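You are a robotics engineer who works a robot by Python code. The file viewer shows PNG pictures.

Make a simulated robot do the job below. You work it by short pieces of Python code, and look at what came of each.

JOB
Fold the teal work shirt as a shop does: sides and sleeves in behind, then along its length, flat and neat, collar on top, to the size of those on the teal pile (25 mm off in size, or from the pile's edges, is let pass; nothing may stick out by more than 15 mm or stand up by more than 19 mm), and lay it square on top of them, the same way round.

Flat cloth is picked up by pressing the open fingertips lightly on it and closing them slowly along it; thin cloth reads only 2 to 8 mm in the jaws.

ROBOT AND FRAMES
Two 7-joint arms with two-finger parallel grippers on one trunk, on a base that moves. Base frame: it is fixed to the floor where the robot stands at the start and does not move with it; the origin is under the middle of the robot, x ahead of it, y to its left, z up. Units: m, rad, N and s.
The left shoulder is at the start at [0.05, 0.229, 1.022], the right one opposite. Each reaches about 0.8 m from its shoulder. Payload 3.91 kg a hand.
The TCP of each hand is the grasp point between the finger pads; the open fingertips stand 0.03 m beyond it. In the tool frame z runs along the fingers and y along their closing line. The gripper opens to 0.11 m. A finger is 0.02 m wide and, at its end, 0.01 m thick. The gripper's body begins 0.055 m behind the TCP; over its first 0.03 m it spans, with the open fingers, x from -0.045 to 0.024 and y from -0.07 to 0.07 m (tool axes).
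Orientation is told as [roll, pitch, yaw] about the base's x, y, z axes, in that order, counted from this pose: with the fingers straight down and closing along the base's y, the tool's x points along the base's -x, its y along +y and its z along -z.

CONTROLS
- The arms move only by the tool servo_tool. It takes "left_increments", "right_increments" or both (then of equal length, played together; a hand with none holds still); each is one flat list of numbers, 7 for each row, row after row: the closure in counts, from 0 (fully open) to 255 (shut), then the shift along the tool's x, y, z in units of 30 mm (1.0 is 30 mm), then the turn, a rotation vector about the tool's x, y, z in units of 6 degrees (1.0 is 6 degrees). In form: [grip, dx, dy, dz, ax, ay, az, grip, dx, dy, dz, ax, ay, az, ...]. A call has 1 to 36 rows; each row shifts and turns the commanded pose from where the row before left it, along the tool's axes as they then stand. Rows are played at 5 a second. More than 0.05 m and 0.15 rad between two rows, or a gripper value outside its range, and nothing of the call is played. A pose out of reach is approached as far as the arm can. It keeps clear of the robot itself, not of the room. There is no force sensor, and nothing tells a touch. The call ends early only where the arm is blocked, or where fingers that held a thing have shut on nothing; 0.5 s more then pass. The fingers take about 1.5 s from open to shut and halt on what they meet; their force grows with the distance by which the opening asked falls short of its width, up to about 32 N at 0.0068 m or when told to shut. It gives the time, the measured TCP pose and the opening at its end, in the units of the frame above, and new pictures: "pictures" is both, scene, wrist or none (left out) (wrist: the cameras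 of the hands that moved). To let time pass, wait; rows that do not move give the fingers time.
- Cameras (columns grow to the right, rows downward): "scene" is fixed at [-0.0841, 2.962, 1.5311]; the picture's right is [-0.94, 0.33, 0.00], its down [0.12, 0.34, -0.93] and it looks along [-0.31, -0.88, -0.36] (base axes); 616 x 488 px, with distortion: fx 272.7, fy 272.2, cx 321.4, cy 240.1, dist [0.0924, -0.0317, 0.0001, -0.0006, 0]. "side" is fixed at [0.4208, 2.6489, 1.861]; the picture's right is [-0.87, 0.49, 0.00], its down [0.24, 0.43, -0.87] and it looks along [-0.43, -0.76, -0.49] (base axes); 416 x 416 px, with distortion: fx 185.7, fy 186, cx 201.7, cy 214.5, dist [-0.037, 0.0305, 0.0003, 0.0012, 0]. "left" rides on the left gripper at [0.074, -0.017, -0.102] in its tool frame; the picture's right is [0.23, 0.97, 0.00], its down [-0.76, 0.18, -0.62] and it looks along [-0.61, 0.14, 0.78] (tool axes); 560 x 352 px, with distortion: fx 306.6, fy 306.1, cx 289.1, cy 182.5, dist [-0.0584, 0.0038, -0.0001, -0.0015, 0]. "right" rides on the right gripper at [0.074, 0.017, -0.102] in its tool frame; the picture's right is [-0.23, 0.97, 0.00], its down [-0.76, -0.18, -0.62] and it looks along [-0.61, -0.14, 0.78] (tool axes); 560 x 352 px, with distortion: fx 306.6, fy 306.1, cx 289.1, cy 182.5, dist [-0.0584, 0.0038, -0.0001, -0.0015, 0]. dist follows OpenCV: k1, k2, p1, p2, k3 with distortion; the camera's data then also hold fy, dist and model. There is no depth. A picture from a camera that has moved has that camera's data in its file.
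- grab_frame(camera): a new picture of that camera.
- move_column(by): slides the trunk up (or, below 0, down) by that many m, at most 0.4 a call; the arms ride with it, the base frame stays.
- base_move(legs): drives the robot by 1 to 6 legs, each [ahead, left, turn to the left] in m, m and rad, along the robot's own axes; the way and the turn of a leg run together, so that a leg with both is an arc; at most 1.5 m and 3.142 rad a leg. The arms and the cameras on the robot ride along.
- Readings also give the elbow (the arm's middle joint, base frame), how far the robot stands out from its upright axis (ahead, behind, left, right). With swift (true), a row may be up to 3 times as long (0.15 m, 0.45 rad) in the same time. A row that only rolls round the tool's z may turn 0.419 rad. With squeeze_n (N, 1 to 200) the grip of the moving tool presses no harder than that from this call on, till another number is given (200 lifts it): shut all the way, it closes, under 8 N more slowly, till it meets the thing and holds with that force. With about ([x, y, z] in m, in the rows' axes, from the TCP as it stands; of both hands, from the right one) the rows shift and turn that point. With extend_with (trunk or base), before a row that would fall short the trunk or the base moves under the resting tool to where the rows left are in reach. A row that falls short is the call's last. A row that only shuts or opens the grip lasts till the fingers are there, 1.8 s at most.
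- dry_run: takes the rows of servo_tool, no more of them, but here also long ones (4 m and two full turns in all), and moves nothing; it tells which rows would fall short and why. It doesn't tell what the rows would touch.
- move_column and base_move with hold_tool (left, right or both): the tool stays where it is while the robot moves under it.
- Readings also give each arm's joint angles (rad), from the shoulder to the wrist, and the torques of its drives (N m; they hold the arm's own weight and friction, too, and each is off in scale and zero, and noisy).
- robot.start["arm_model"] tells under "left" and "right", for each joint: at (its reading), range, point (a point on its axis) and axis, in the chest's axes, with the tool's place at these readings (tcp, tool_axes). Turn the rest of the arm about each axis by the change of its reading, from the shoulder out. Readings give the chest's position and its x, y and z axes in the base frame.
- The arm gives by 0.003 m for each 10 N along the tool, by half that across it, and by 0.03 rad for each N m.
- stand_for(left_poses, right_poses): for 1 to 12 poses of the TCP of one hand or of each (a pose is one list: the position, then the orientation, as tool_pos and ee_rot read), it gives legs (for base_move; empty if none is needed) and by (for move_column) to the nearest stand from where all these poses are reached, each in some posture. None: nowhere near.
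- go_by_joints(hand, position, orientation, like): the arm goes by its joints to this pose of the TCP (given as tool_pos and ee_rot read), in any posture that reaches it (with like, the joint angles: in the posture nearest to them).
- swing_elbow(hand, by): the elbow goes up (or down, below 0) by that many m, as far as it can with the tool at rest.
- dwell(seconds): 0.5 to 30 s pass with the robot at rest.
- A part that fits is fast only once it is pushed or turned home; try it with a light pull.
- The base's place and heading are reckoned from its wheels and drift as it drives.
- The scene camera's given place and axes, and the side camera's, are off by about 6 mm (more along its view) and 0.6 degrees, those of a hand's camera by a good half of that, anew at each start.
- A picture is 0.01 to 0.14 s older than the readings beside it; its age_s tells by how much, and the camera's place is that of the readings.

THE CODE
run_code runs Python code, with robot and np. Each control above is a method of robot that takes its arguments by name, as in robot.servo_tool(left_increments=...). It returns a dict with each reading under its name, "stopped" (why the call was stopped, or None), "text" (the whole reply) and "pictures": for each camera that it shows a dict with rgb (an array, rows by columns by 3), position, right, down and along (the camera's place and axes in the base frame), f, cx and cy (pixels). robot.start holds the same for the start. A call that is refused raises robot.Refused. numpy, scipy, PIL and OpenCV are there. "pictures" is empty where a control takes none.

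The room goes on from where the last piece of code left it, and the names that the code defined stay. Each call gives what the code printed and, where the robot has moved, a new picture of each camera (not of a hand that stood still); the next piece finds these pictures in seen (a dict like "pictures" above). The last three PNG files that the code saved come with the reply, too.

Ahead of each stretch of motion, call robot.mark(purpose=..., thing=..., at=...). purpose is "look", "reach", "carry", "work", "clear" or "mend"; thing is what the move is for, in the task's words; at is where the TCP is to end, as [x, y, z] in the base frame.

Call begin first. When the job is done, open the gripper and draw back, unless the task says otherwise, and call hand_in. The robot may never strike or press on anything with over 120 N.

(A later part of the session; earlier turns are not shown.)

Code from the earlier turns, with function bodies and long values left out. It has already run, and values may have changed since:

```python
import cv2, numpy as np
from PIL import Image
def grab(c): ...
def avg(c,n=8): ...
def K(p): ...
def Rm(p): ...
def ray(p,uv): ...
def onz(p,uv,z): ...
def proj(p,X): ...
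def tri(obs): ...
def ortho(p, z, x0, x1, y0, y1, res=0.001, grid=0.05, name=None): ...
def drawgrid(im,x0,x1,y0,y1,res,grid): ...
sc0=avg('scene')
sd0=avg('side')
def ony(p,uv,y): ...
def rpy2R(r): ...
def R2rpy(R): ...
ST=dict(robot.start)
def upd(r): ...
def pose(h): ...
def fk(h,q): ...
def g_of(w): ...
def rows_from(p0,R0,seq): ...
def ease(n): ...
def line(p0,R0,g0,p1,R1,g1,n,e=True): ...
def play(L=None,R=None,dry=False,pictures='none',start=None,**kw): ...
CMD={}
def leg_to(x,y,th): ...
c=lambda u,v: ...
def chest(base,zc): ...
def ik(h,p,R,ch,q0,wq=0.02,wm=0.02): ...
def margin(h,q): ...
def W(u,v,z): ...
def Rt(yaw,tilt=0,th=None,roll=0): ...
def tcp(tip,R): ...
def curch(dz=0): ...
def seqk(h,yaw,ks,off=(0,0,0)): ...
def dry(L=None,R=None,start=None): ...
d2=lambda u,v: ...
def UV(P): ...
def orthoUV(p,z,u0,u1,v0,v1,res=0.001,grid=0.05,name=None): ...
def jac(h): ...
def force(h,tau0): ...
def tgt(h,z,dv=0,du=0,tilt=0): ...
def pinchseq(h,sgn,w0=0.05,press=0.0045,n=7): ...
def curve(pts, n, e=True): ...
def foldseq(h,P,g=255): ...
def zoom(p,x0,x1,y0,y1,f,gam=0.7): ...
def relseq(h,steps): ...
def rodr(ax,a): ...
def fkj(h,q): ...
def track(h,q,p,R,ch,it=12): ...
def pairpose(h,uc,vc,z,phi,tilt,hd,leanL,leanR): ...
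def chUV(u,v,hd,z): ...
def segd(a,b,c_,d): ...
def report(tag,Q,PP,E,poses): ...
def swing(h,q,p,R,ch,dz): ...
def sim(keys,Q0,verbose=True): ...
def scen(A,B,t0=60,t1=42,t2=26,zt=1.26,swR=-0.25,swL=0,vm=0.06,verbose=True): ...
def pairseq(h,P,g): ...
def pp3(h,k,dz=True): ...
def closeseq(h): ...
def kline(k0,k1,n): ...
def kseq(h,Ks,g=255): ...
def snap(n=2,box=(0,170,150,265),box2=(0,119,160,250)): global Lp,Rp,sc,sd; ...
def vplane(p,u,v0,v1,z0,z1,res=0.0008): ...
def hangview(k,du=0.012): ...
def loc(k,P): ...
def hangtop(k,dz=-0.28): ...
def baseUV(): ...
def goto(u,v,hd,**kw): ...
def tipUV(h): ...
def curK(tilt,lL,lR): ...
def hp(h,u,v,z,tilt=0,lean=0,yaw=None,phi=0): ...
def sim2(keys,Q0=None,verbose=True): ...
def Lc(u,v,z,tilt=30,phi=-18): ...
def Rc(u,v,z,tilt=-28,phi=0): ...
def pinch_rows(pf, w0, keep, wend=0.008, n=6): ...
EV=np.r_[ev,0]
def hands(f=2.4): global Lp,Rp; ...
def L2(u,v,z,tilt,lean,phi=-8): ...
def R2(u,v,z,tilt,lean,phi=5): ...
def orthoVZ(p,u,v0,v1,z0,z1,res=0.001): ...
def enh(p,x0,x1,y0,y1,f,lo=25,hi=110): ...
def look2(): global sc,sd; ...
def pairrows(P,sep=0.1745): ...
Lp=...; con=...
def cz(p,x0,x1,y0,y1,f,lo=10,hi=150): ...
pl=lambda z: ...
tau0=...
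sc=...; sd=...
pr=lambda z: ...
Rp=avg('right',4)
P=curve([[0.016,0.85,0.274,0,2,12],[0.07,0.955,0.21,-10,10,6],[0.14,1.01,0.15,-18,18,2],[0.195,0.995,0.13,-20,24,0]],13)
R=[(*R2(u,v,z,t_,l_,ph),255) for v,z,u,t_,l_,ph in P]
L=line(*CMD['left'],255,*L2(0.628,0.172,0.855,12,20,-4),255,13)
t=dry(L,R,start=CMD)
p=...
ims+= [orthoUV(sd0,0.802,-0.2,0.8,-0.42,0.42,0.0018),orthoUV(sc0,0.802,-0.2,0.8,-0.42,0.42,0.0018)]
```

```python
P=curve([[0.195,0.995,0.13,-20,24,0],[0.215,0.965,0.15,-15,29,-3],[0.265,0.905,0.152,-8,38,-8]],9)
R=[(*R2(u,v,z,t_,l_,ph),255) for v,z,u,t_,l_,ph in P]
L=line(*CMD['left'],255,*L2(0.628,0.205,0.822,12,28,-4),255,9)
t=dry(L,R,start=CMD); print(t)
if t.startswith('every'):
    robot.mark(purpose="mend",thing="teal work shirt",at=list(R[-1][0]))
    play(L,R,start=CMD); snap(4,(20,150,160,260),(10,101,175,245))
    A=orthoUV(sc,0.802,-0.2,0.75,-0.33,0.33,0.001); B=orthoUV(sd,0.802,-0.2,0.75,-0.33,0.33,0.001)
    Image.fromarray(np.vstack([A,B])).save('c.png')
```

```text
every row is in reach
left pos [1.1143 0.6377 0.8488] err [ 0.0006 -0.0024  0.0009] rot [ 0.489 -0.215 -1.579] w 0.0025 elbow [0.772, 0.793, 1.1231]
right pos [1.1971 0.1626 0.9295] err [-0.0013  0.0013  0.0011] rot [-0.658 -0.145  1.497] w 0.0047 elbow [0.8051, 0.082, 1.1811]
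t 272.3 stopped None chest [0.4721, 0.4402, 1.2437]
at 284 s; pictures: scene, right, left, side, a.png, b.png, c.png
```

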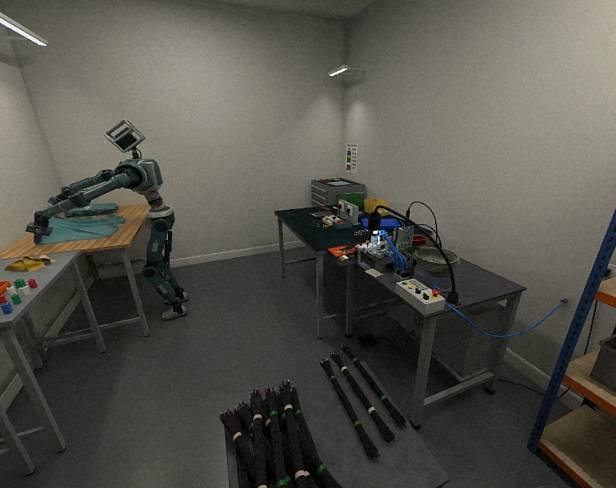

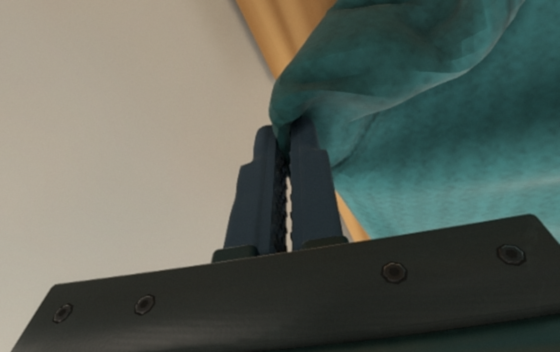

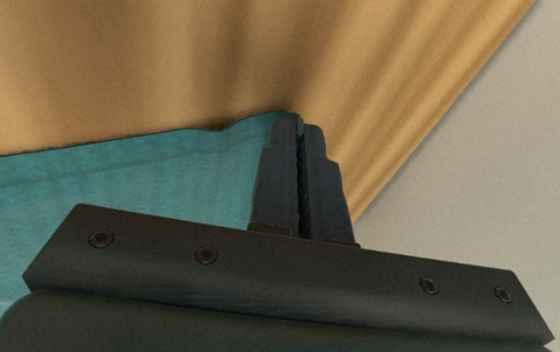

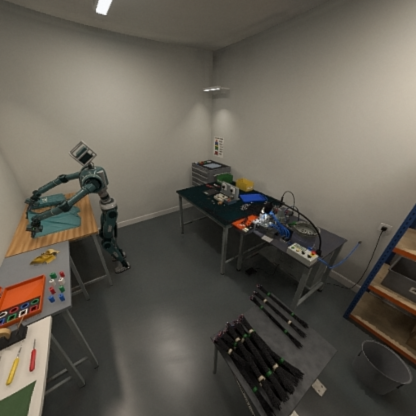

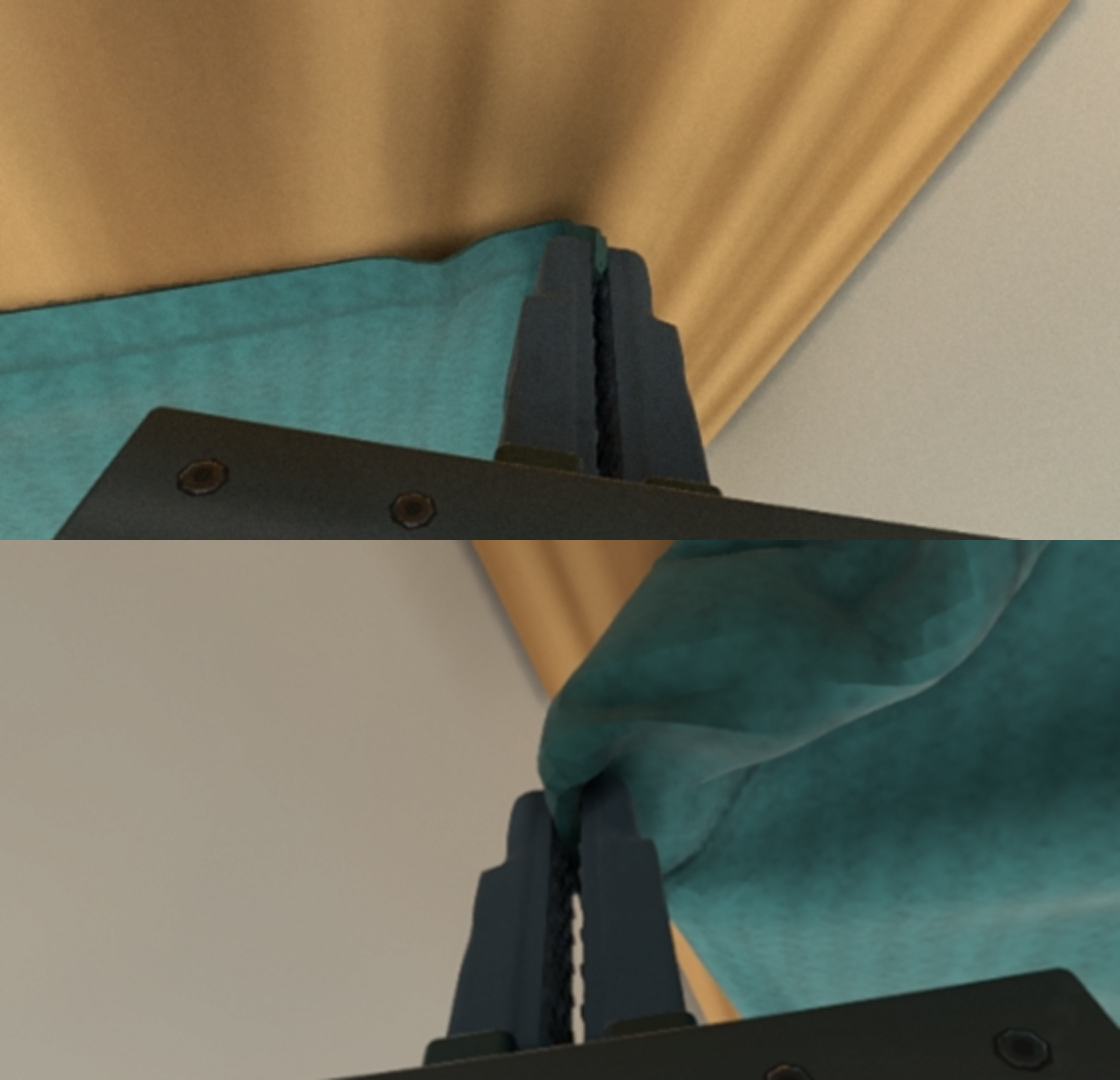

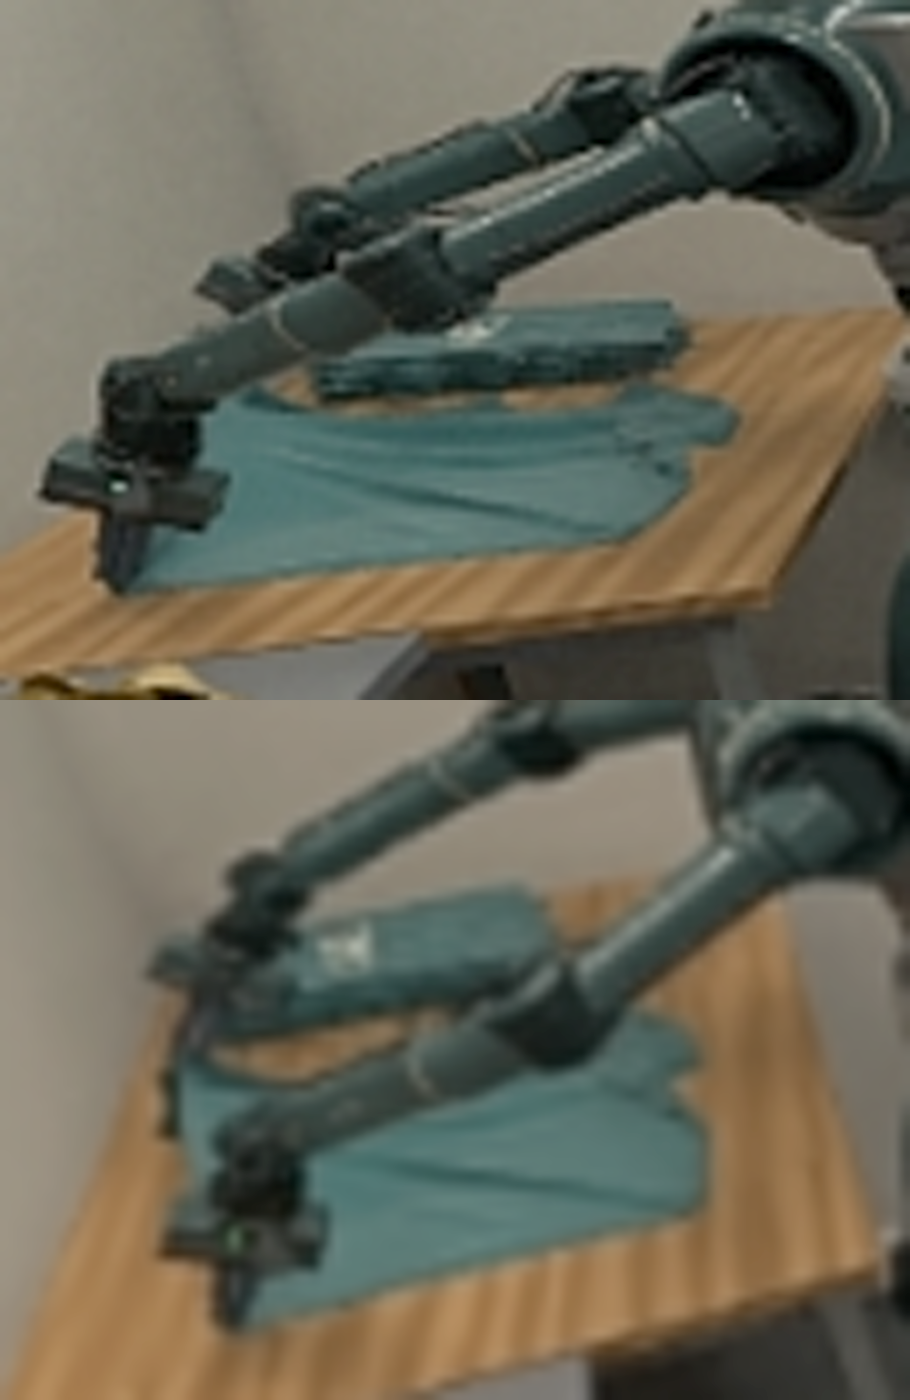

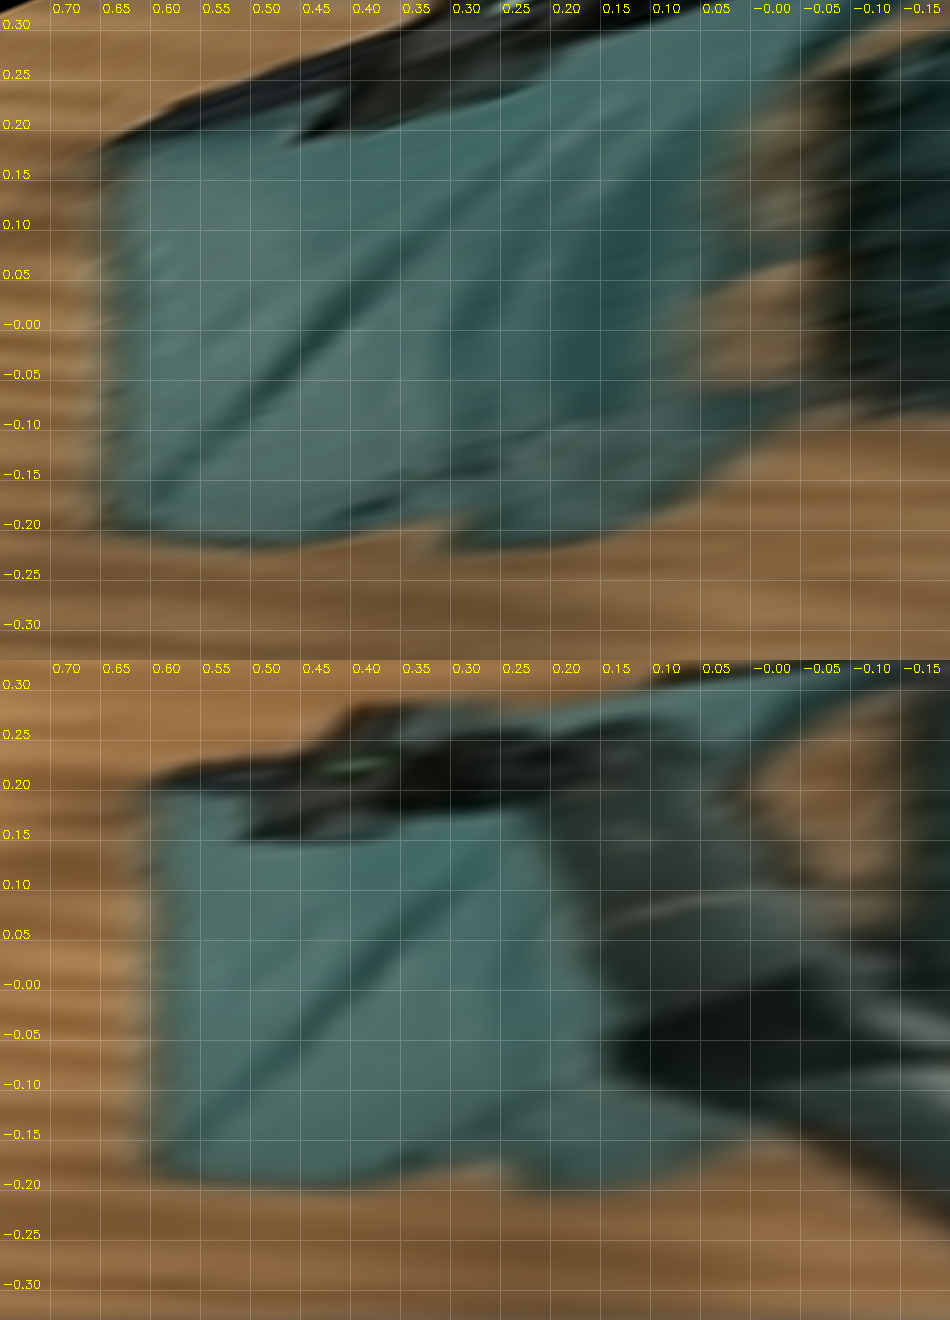

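```python
R=line(*CMD['right'],255,*R2(0.168,0.275,0.868,-5,42,-12),255,4)
R+=[(*R2(0.168,0.277,0.868,-5,42,-12),g_of(0.015)),(*R2(0.168,0.279,0.87,-5,42,-12),g_of(0.03)),(*R2(0.168,0.278,0.878,-5,42,-12),g_of(0.045))]
P=curve([[0.278,0.878,0.168,-5,42,-12,0.045],[0.245,0.96,0.15,-3,34,-10,0.06],[0.10,1.08,0.08,5,14,-4,0.09],[-0.01,1.11,0.04,9,0,0,0.11]],16)
R+=[(*R2(u,v,z,t_,l_,ph),g_of(w)) for v,z,u,t_,l_,ph,w in P]
t=dry(None,R,start=CMD); print(t)
if t.startswith('every'):
    robot.mark(purpose="mend",thing="teal work shirt",at=list(R2(0.28,-0.2,0.81,0,0)[0]))
    play(None,R,start=CMD)
    Rp=avg('right',4); Rp3=Rp; sc=avg('scene',6); sd=avg('side',6)
    Image.fromarray(con(orthoUV(Rp,0.805,-0.12,0.48,-0.33,0.37,0.0006),10,150)).save('a.png')
    Image.fromarray(cz(Rp,40,500,0,260,3,10,150)).save('b.png')
    Image.fromarray(np.vstack([zoom(sc,20,150,190,260,8,0.8),zoom(sd,10,101,190,245,80/7,0.8)[:,:1040]])).save('c.png')
```

```text
every row is in reach
right pos [0.9486 0.0384 1.1403] err [-0.0007 -0.0006  0.0007] rot [0.    0.157 1.63 ] w 0.1099 elbow [0.6759, -0.0568, 1.295]
t 293.3 stopped None chest [0.4723, 0.4404, 1.2448]
at 293 s; pictures: scene, right, side, a.png, b.png, c.png
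```

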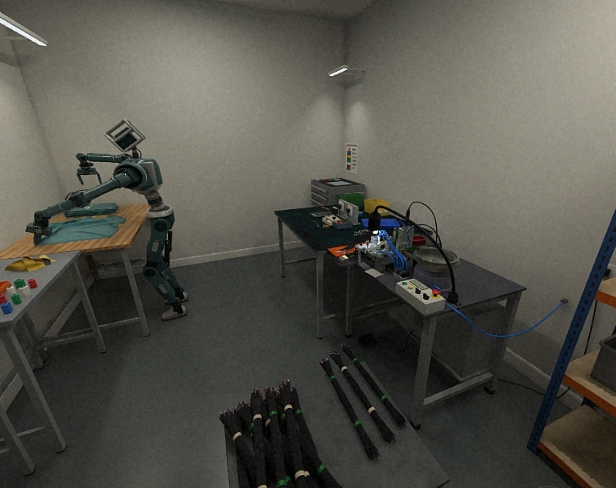

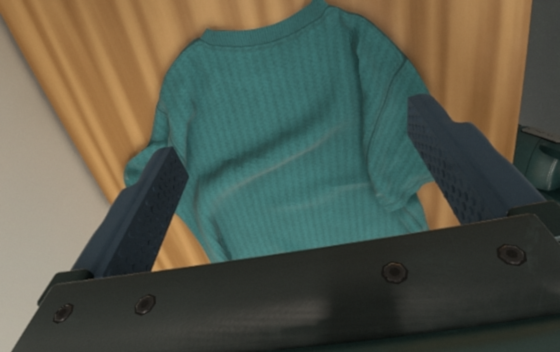

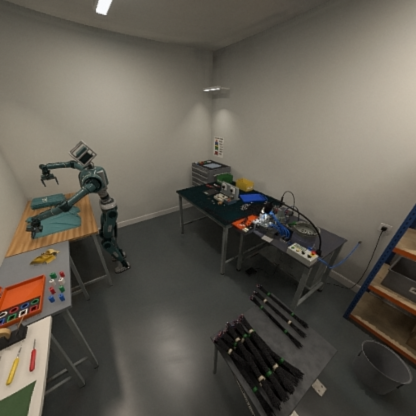

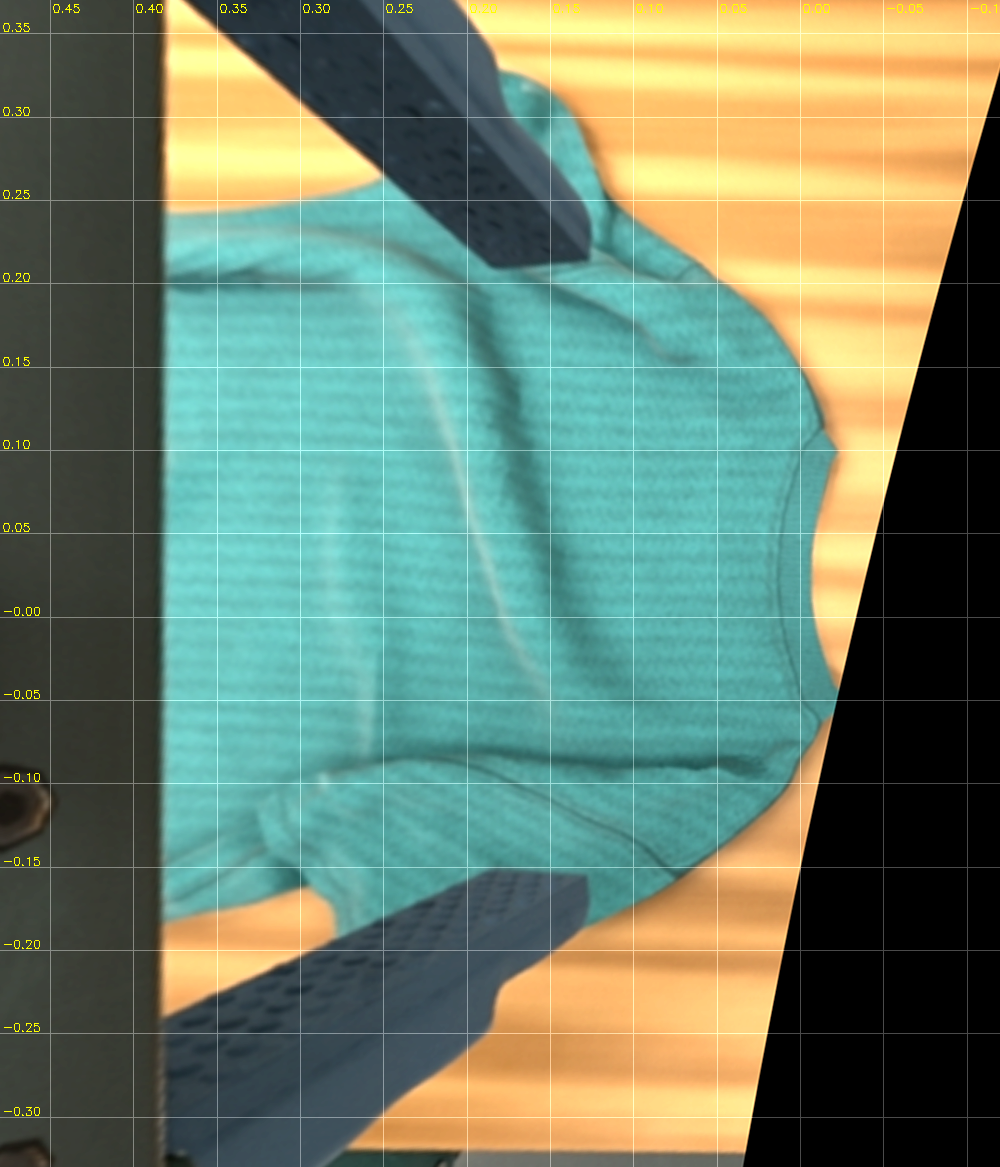

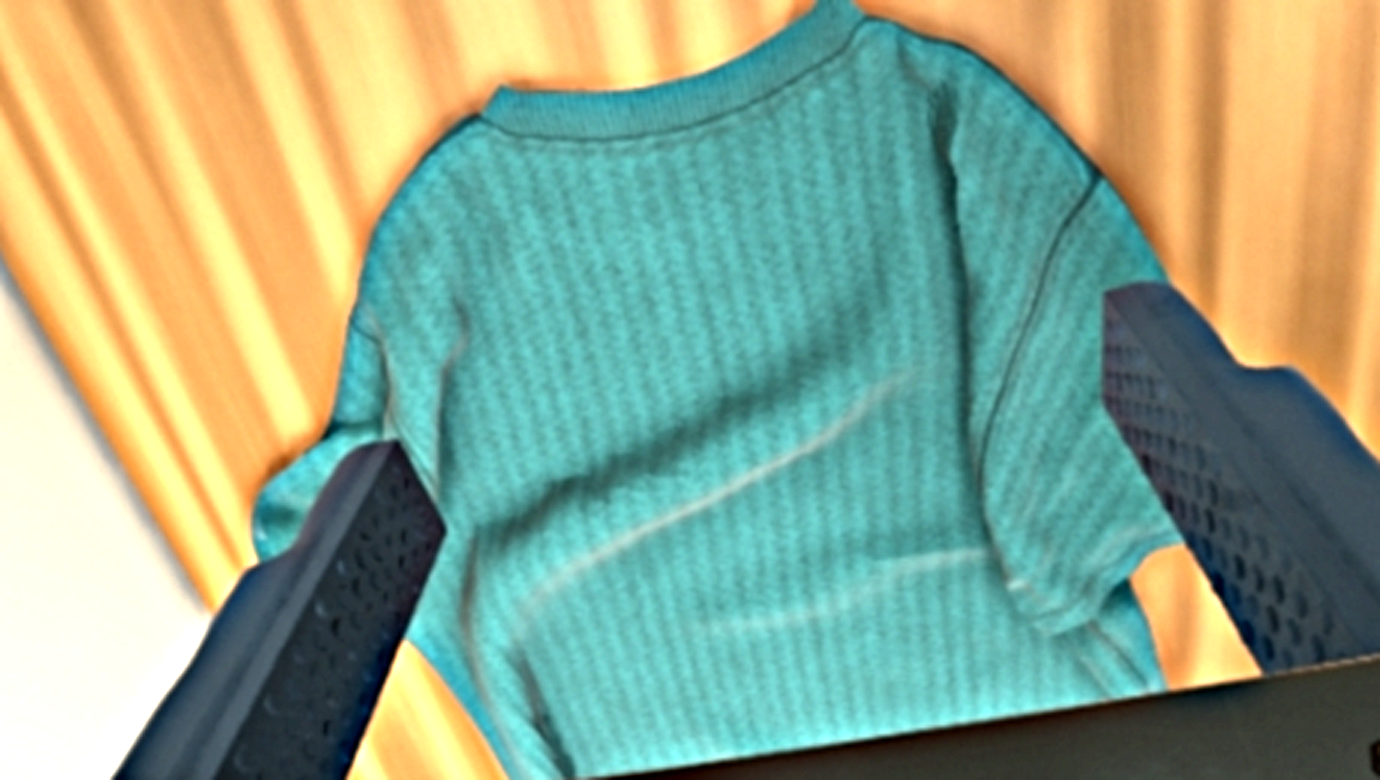

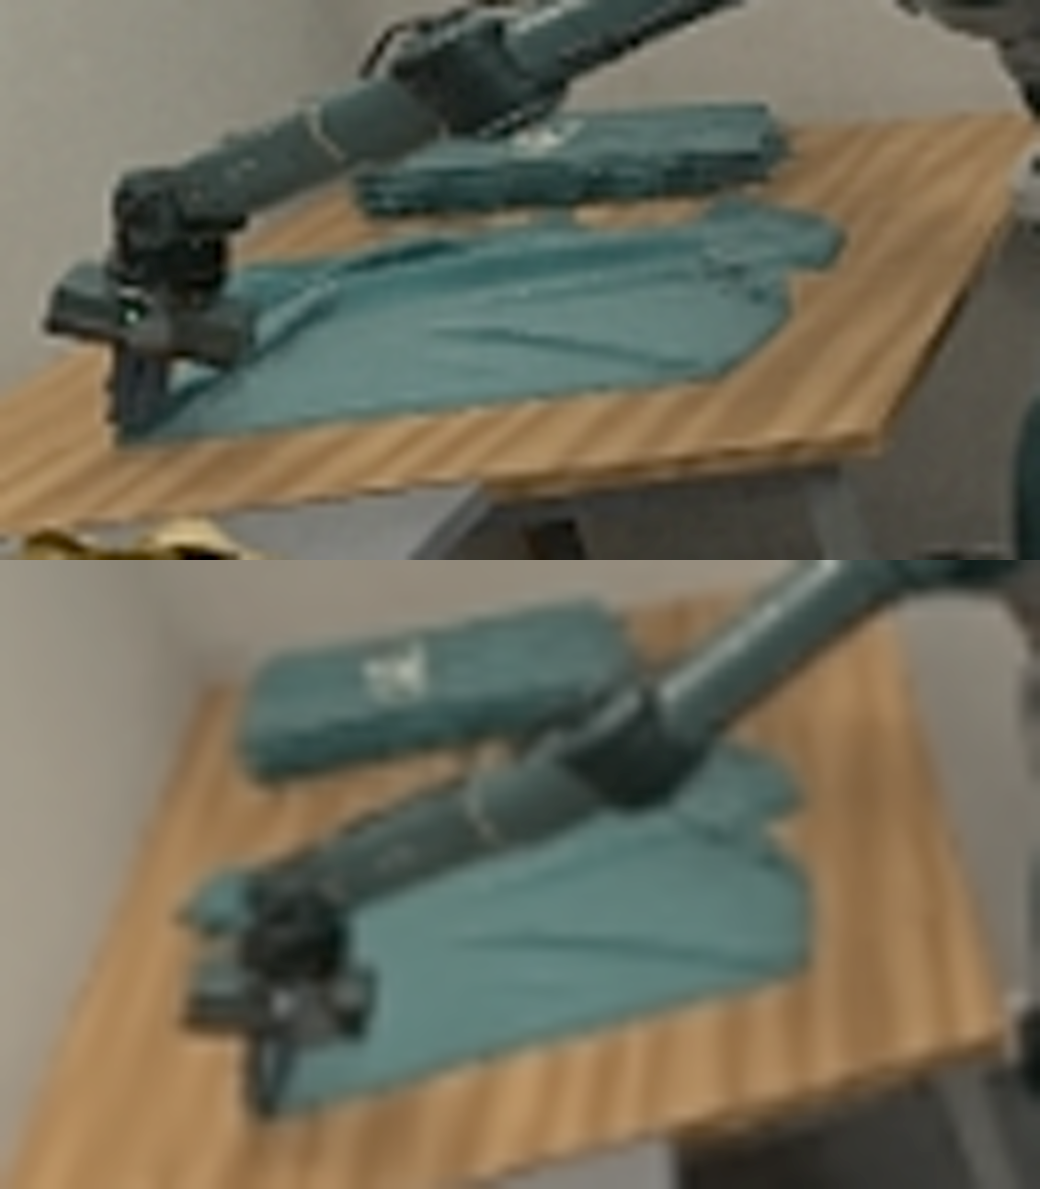

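```python
R=line(*CMD['right'],g_of(0.11),*R2(0.052,0.02,0.812,0,0,0),g_of(0.085),11)
t=dry(None,R,start=CMD); print(t)
if t.startswith('every'):
    robot.mark(purpose="mend",thing="teal work shirt",at=list(R2(0.028,-0.048,0.804,0,0)[0]))
    play(None,R,start=CMD)
    tau0['right']=np.array(ST['right_joint torques'])
    play(None,line(*CMD['right'],g_of(0.085),*R2(0.052,0.02,0.803,0,0,0),g_of(0.085),2),start=CMD)
    print(force('right',tau0['right']),tipUV('right'))
```

```text
every row is in reach
right pos [0.9781 0.048  0.842 ] err [-0.0006 -0.0001 -0.    ] rot [-0.003  0.005  1.632] w 0.0864 elbow [0.7329, -0.0168, 1.193]
t 296.0 stopped None chest [0.4721, 0.4401, 1.2461]
right pos [0.9782 0.048  0.8339] err [-0.0005 -0.0001  0.0009] rot [-0.003  0.004  1.632] w 0.0842 elbow [0.7339, -0.015, 1.189]
t 297.2 stopped None chest [0.4719, 0.4403, 1.2461]
[-0.4135  0.2303  3.793 ] [0.0518 0.0195 0.8039]
at 297 s; pictures: scene, right, side
```

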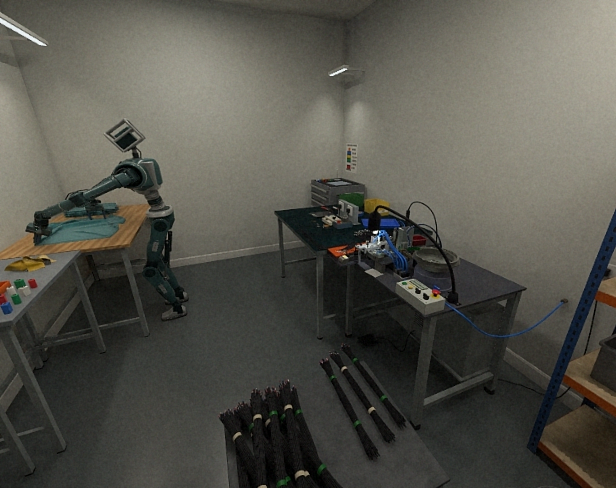

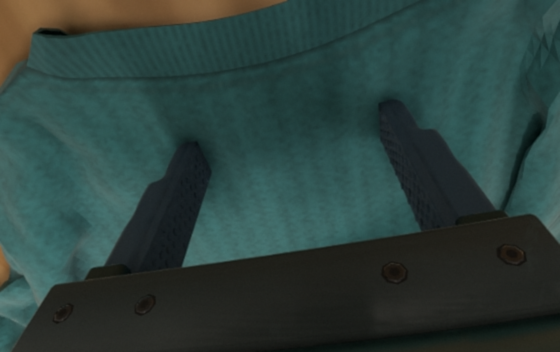

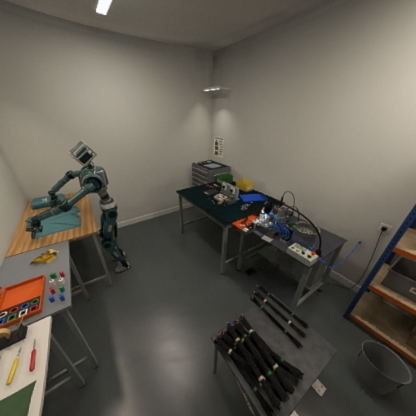

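```python
R=line(*CMD['right'],g_of(0.085),*R2(0.026,-0.048,0.8027,0,0,0),g_of(0.085),8)
L=line(*CMD['left'],255,*L2(0.628,0.19,0.818,12,25,-4),255,8)
play(L,R,start=CMD)
print(force('right',tau0['right']),tipUV('right'))
R=line(*CMD['right'],g_of(0.085),*R2(0.028,-0.05,0.84,0,0,0),g_of(0.085),2,False)
R+=line(*R[-1][:2],g_of(0.085),*R2(0.09,-0.10,1.06,3,-3,0),g_of(0.11),9)
t=dry(None,R,start=CMD); print(t)
if t.startswith('every'):
    robot.mark(purpose="reach",thing="teal work shirt",at=list(R2(0.26,-0.24,0.81,0,0)[0]))
    play(None,R,start=CMD)
    Rp=avg('right',4); Rp4=Rp; sc=avg('scene',6); sd=avg('side',6)
    Image.fromarray(con(orthoUV(Rp,0.805,-0.08,0.52,-0.36,0.34,0.0006),10,150)).save('a.png')
    Image.fromarray(cz(Rp,40,500,0,260,3,10,150)).save('b.png')
    Image.fromarray(np.vstack([zoom(sc,20,150,190,260,8,0.8),zoom(sd,10,101,190,245,80/7,0.8)[:,:1040]])).save('c.png')
```

```text
left pos [1.1    0.639  0.8453] err [-0.0001 -0.0003  0.0007] rot [ 0.441 -0.211 -1.578] w 0.0025 elbow [0.7689, 0.8011, 1.1229]
right pos [0.9123 0.0184 0.8338] err [-0.0002  0.0004  0.0011] rot [-0.002  0.     1.634] w 0.0845 elbow [0.683, -0.0551, 1.2041]
t 299.2 stopped None chest [0.472, 0.4404, 1.243]
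[1.2106 0.2289 8.0356] [ 0.0264 -0.0481  0.8038]
every row is in reach
right pos [0.8574 0.0802 1.0908] err [-0.0007 -0.0001  0.0009] rot [0.054 0.051 1.632] w 0.1084 elbow [0.622, -0.083, 1.266]
t 302.3 stopped None chest [0.4722, 0.4402, 1.2443]
at 302 s; pictures: scene, right, left, side, a.png, b.png, c.png
```

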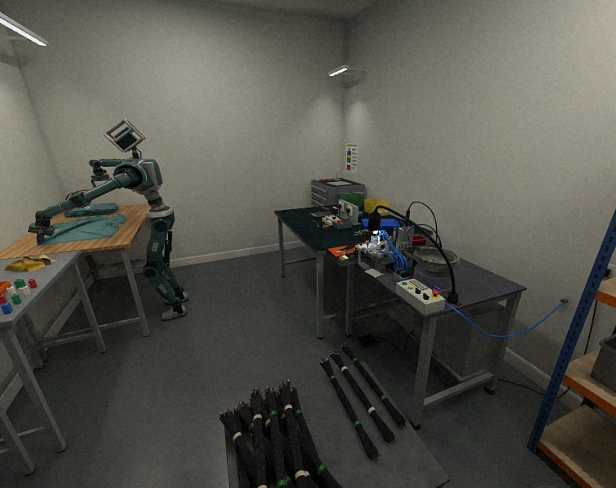

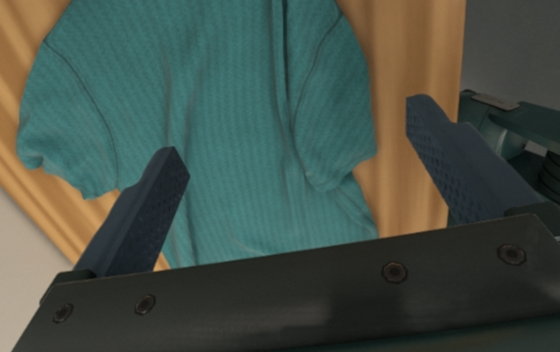

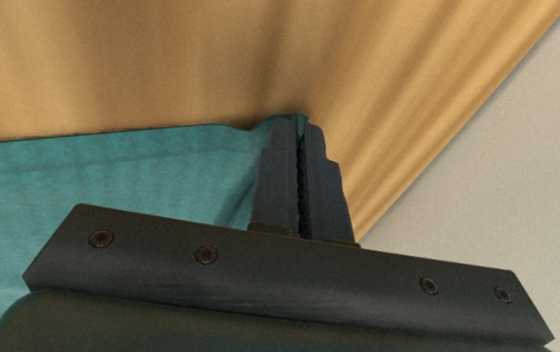

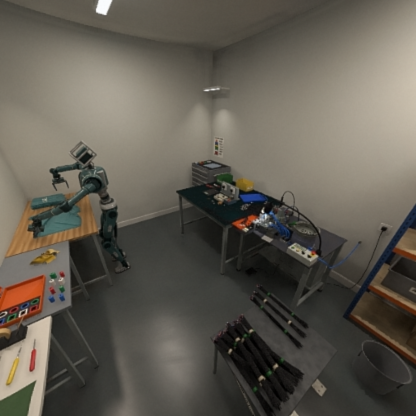

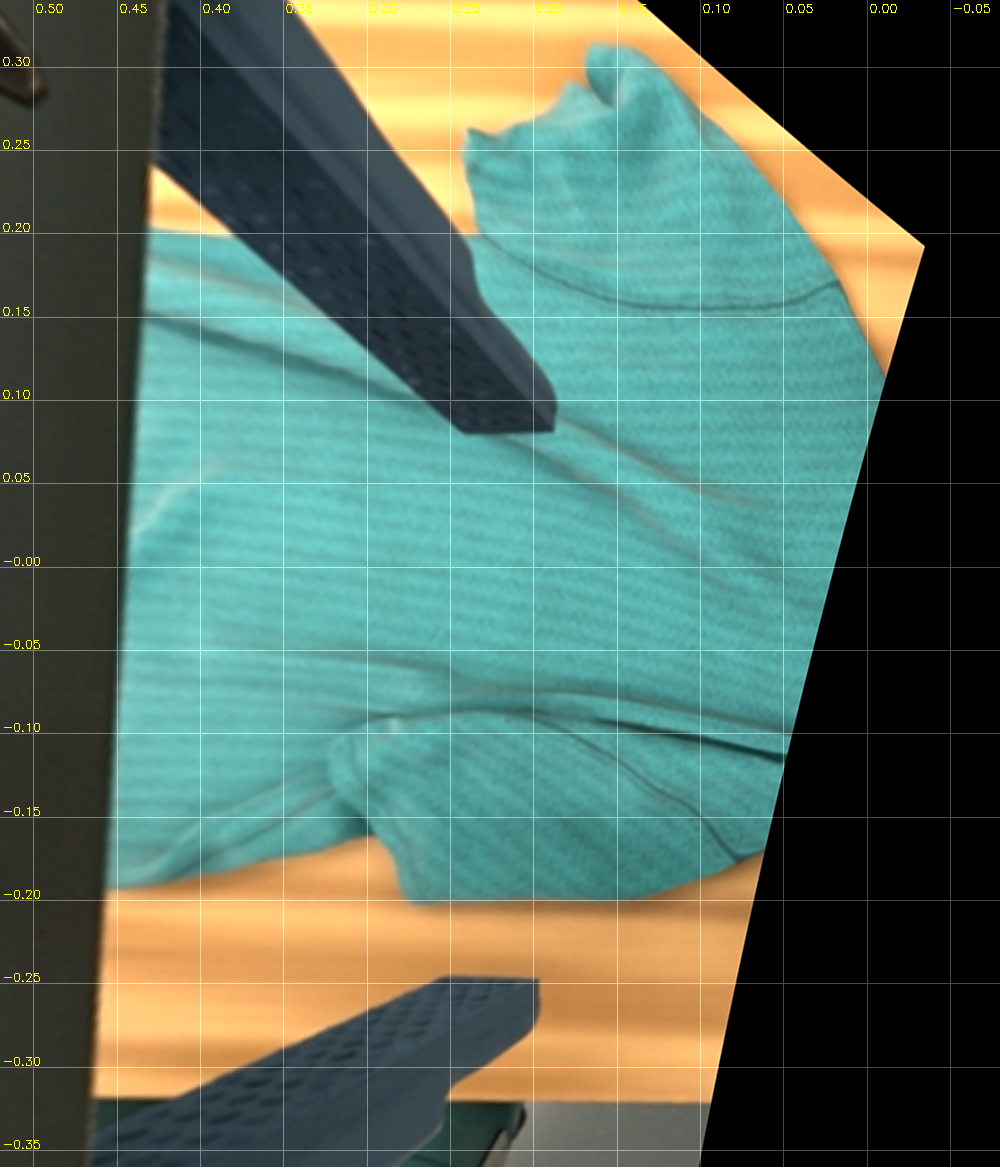

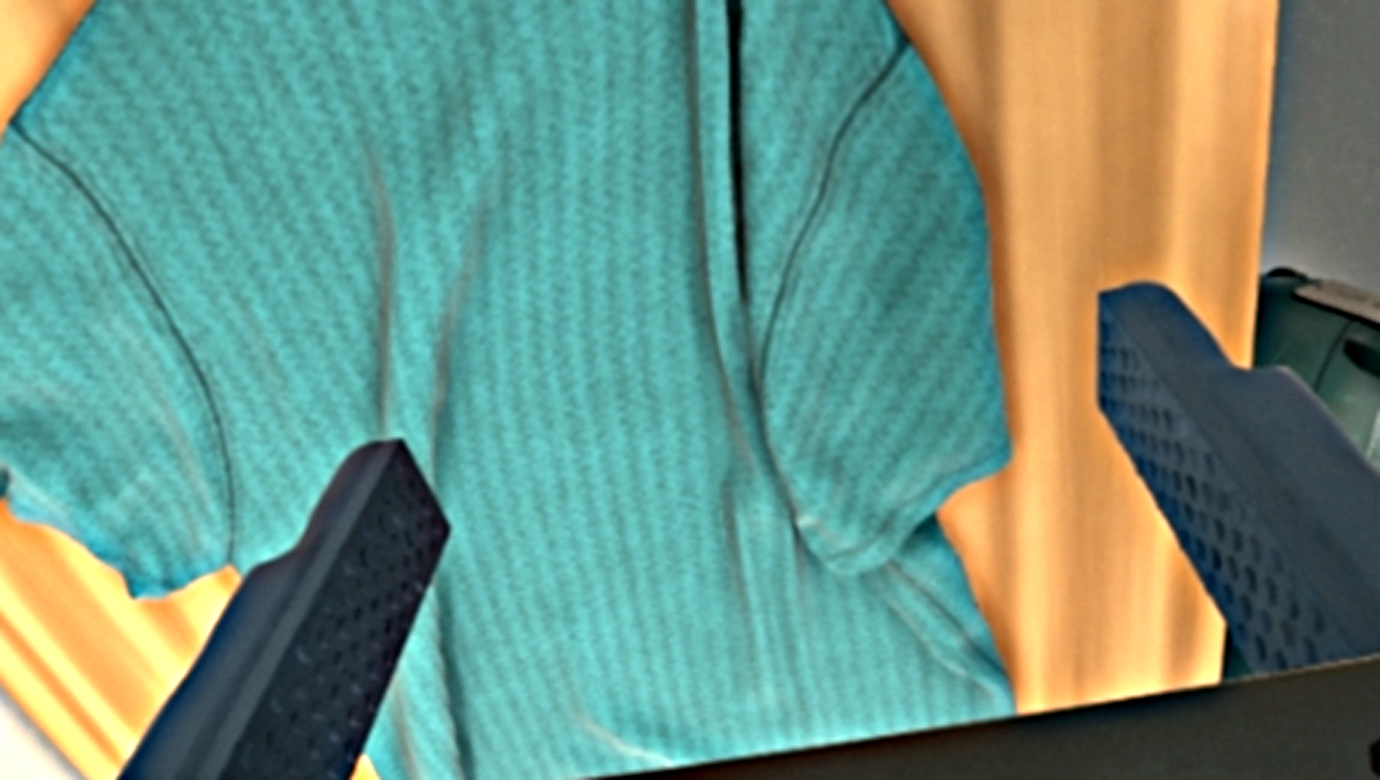

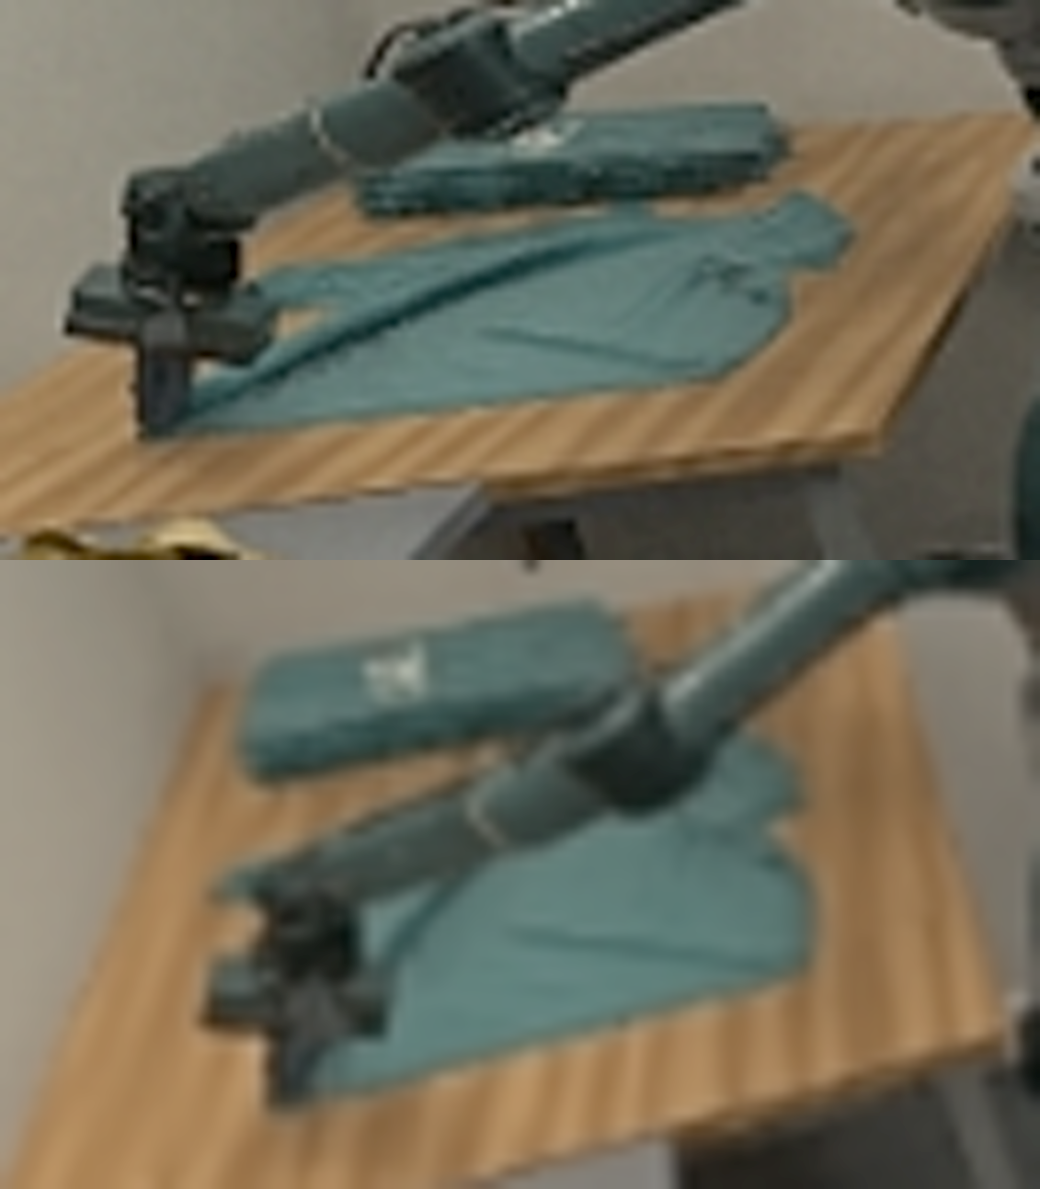

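```python
L=[(*L2(0.628,0.192,0.815,12,25,-4),g_of(0.012)),(*L2(0.628,0.197,0.818,12,25,-4),g_of(0.025)),(*L2(0.628,0.2,0.83,12,25,-4),g_of(0.04))]
P=curve([[0.2,0.83,0.628,12,25,-4,0.04],[0.17,0.91,0.625,8,20,-3,0.05],[0.0,0.98,0.615,-3,8,0,0.08],[-0.15,0.97,0.61,-8,0,0,0.09]],15)
L+=[(*L2(u,v,z,t_,l_,ph),g_of(w)) for v,z,u,t_,l_,ph,w in P]
R=line(*CMD['right'],g_of(0.11),*R2(0.25,-0.192,0.85,0,0,0),g_of(0.045),18)
t=dry(L,R,start=CMD); print(t)
if t.startswith('every'):
    robot.mark(purpose="reach",thing="teal work shirt",at=list(R2(0.255,-0.192,0.803,0,0,0)[0]))
    play(L,R,start=CMD); hands(2.2)
    Image.fromarray(con(orthoUV(Lp,0.803,0.35,0.7,-0.33,0.25,0.0006))).save('b.png')
    Image.fromarray(con(orthoUV(Rp,0.807,0.18,0.38,-0.28,-0.08,0.00025,0.02),10,150)).save('c.png')
```

```text
every row is in reach
left pos [0.7752 0.5904 0.9996] err [ 0.0004  0.     -0.0001] rot [-0.002  0.138 -1.505] w 0.0913 elbow [0.7561, 0.8631, 1.2162]
right pos [0.7538 0.2329 0.8812] err [-0.0011  0.0003  0.0012] rot [0.005 0.    1.63 ] w 0.0442 elbow [0.7101, -0.0361, 1.1969]
t 306.6 stopped None chest [0.4722, 0.4402, 1.2442]
at 307 s; pictures: scene, right, left, side, a.png, b.png, c.png
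```

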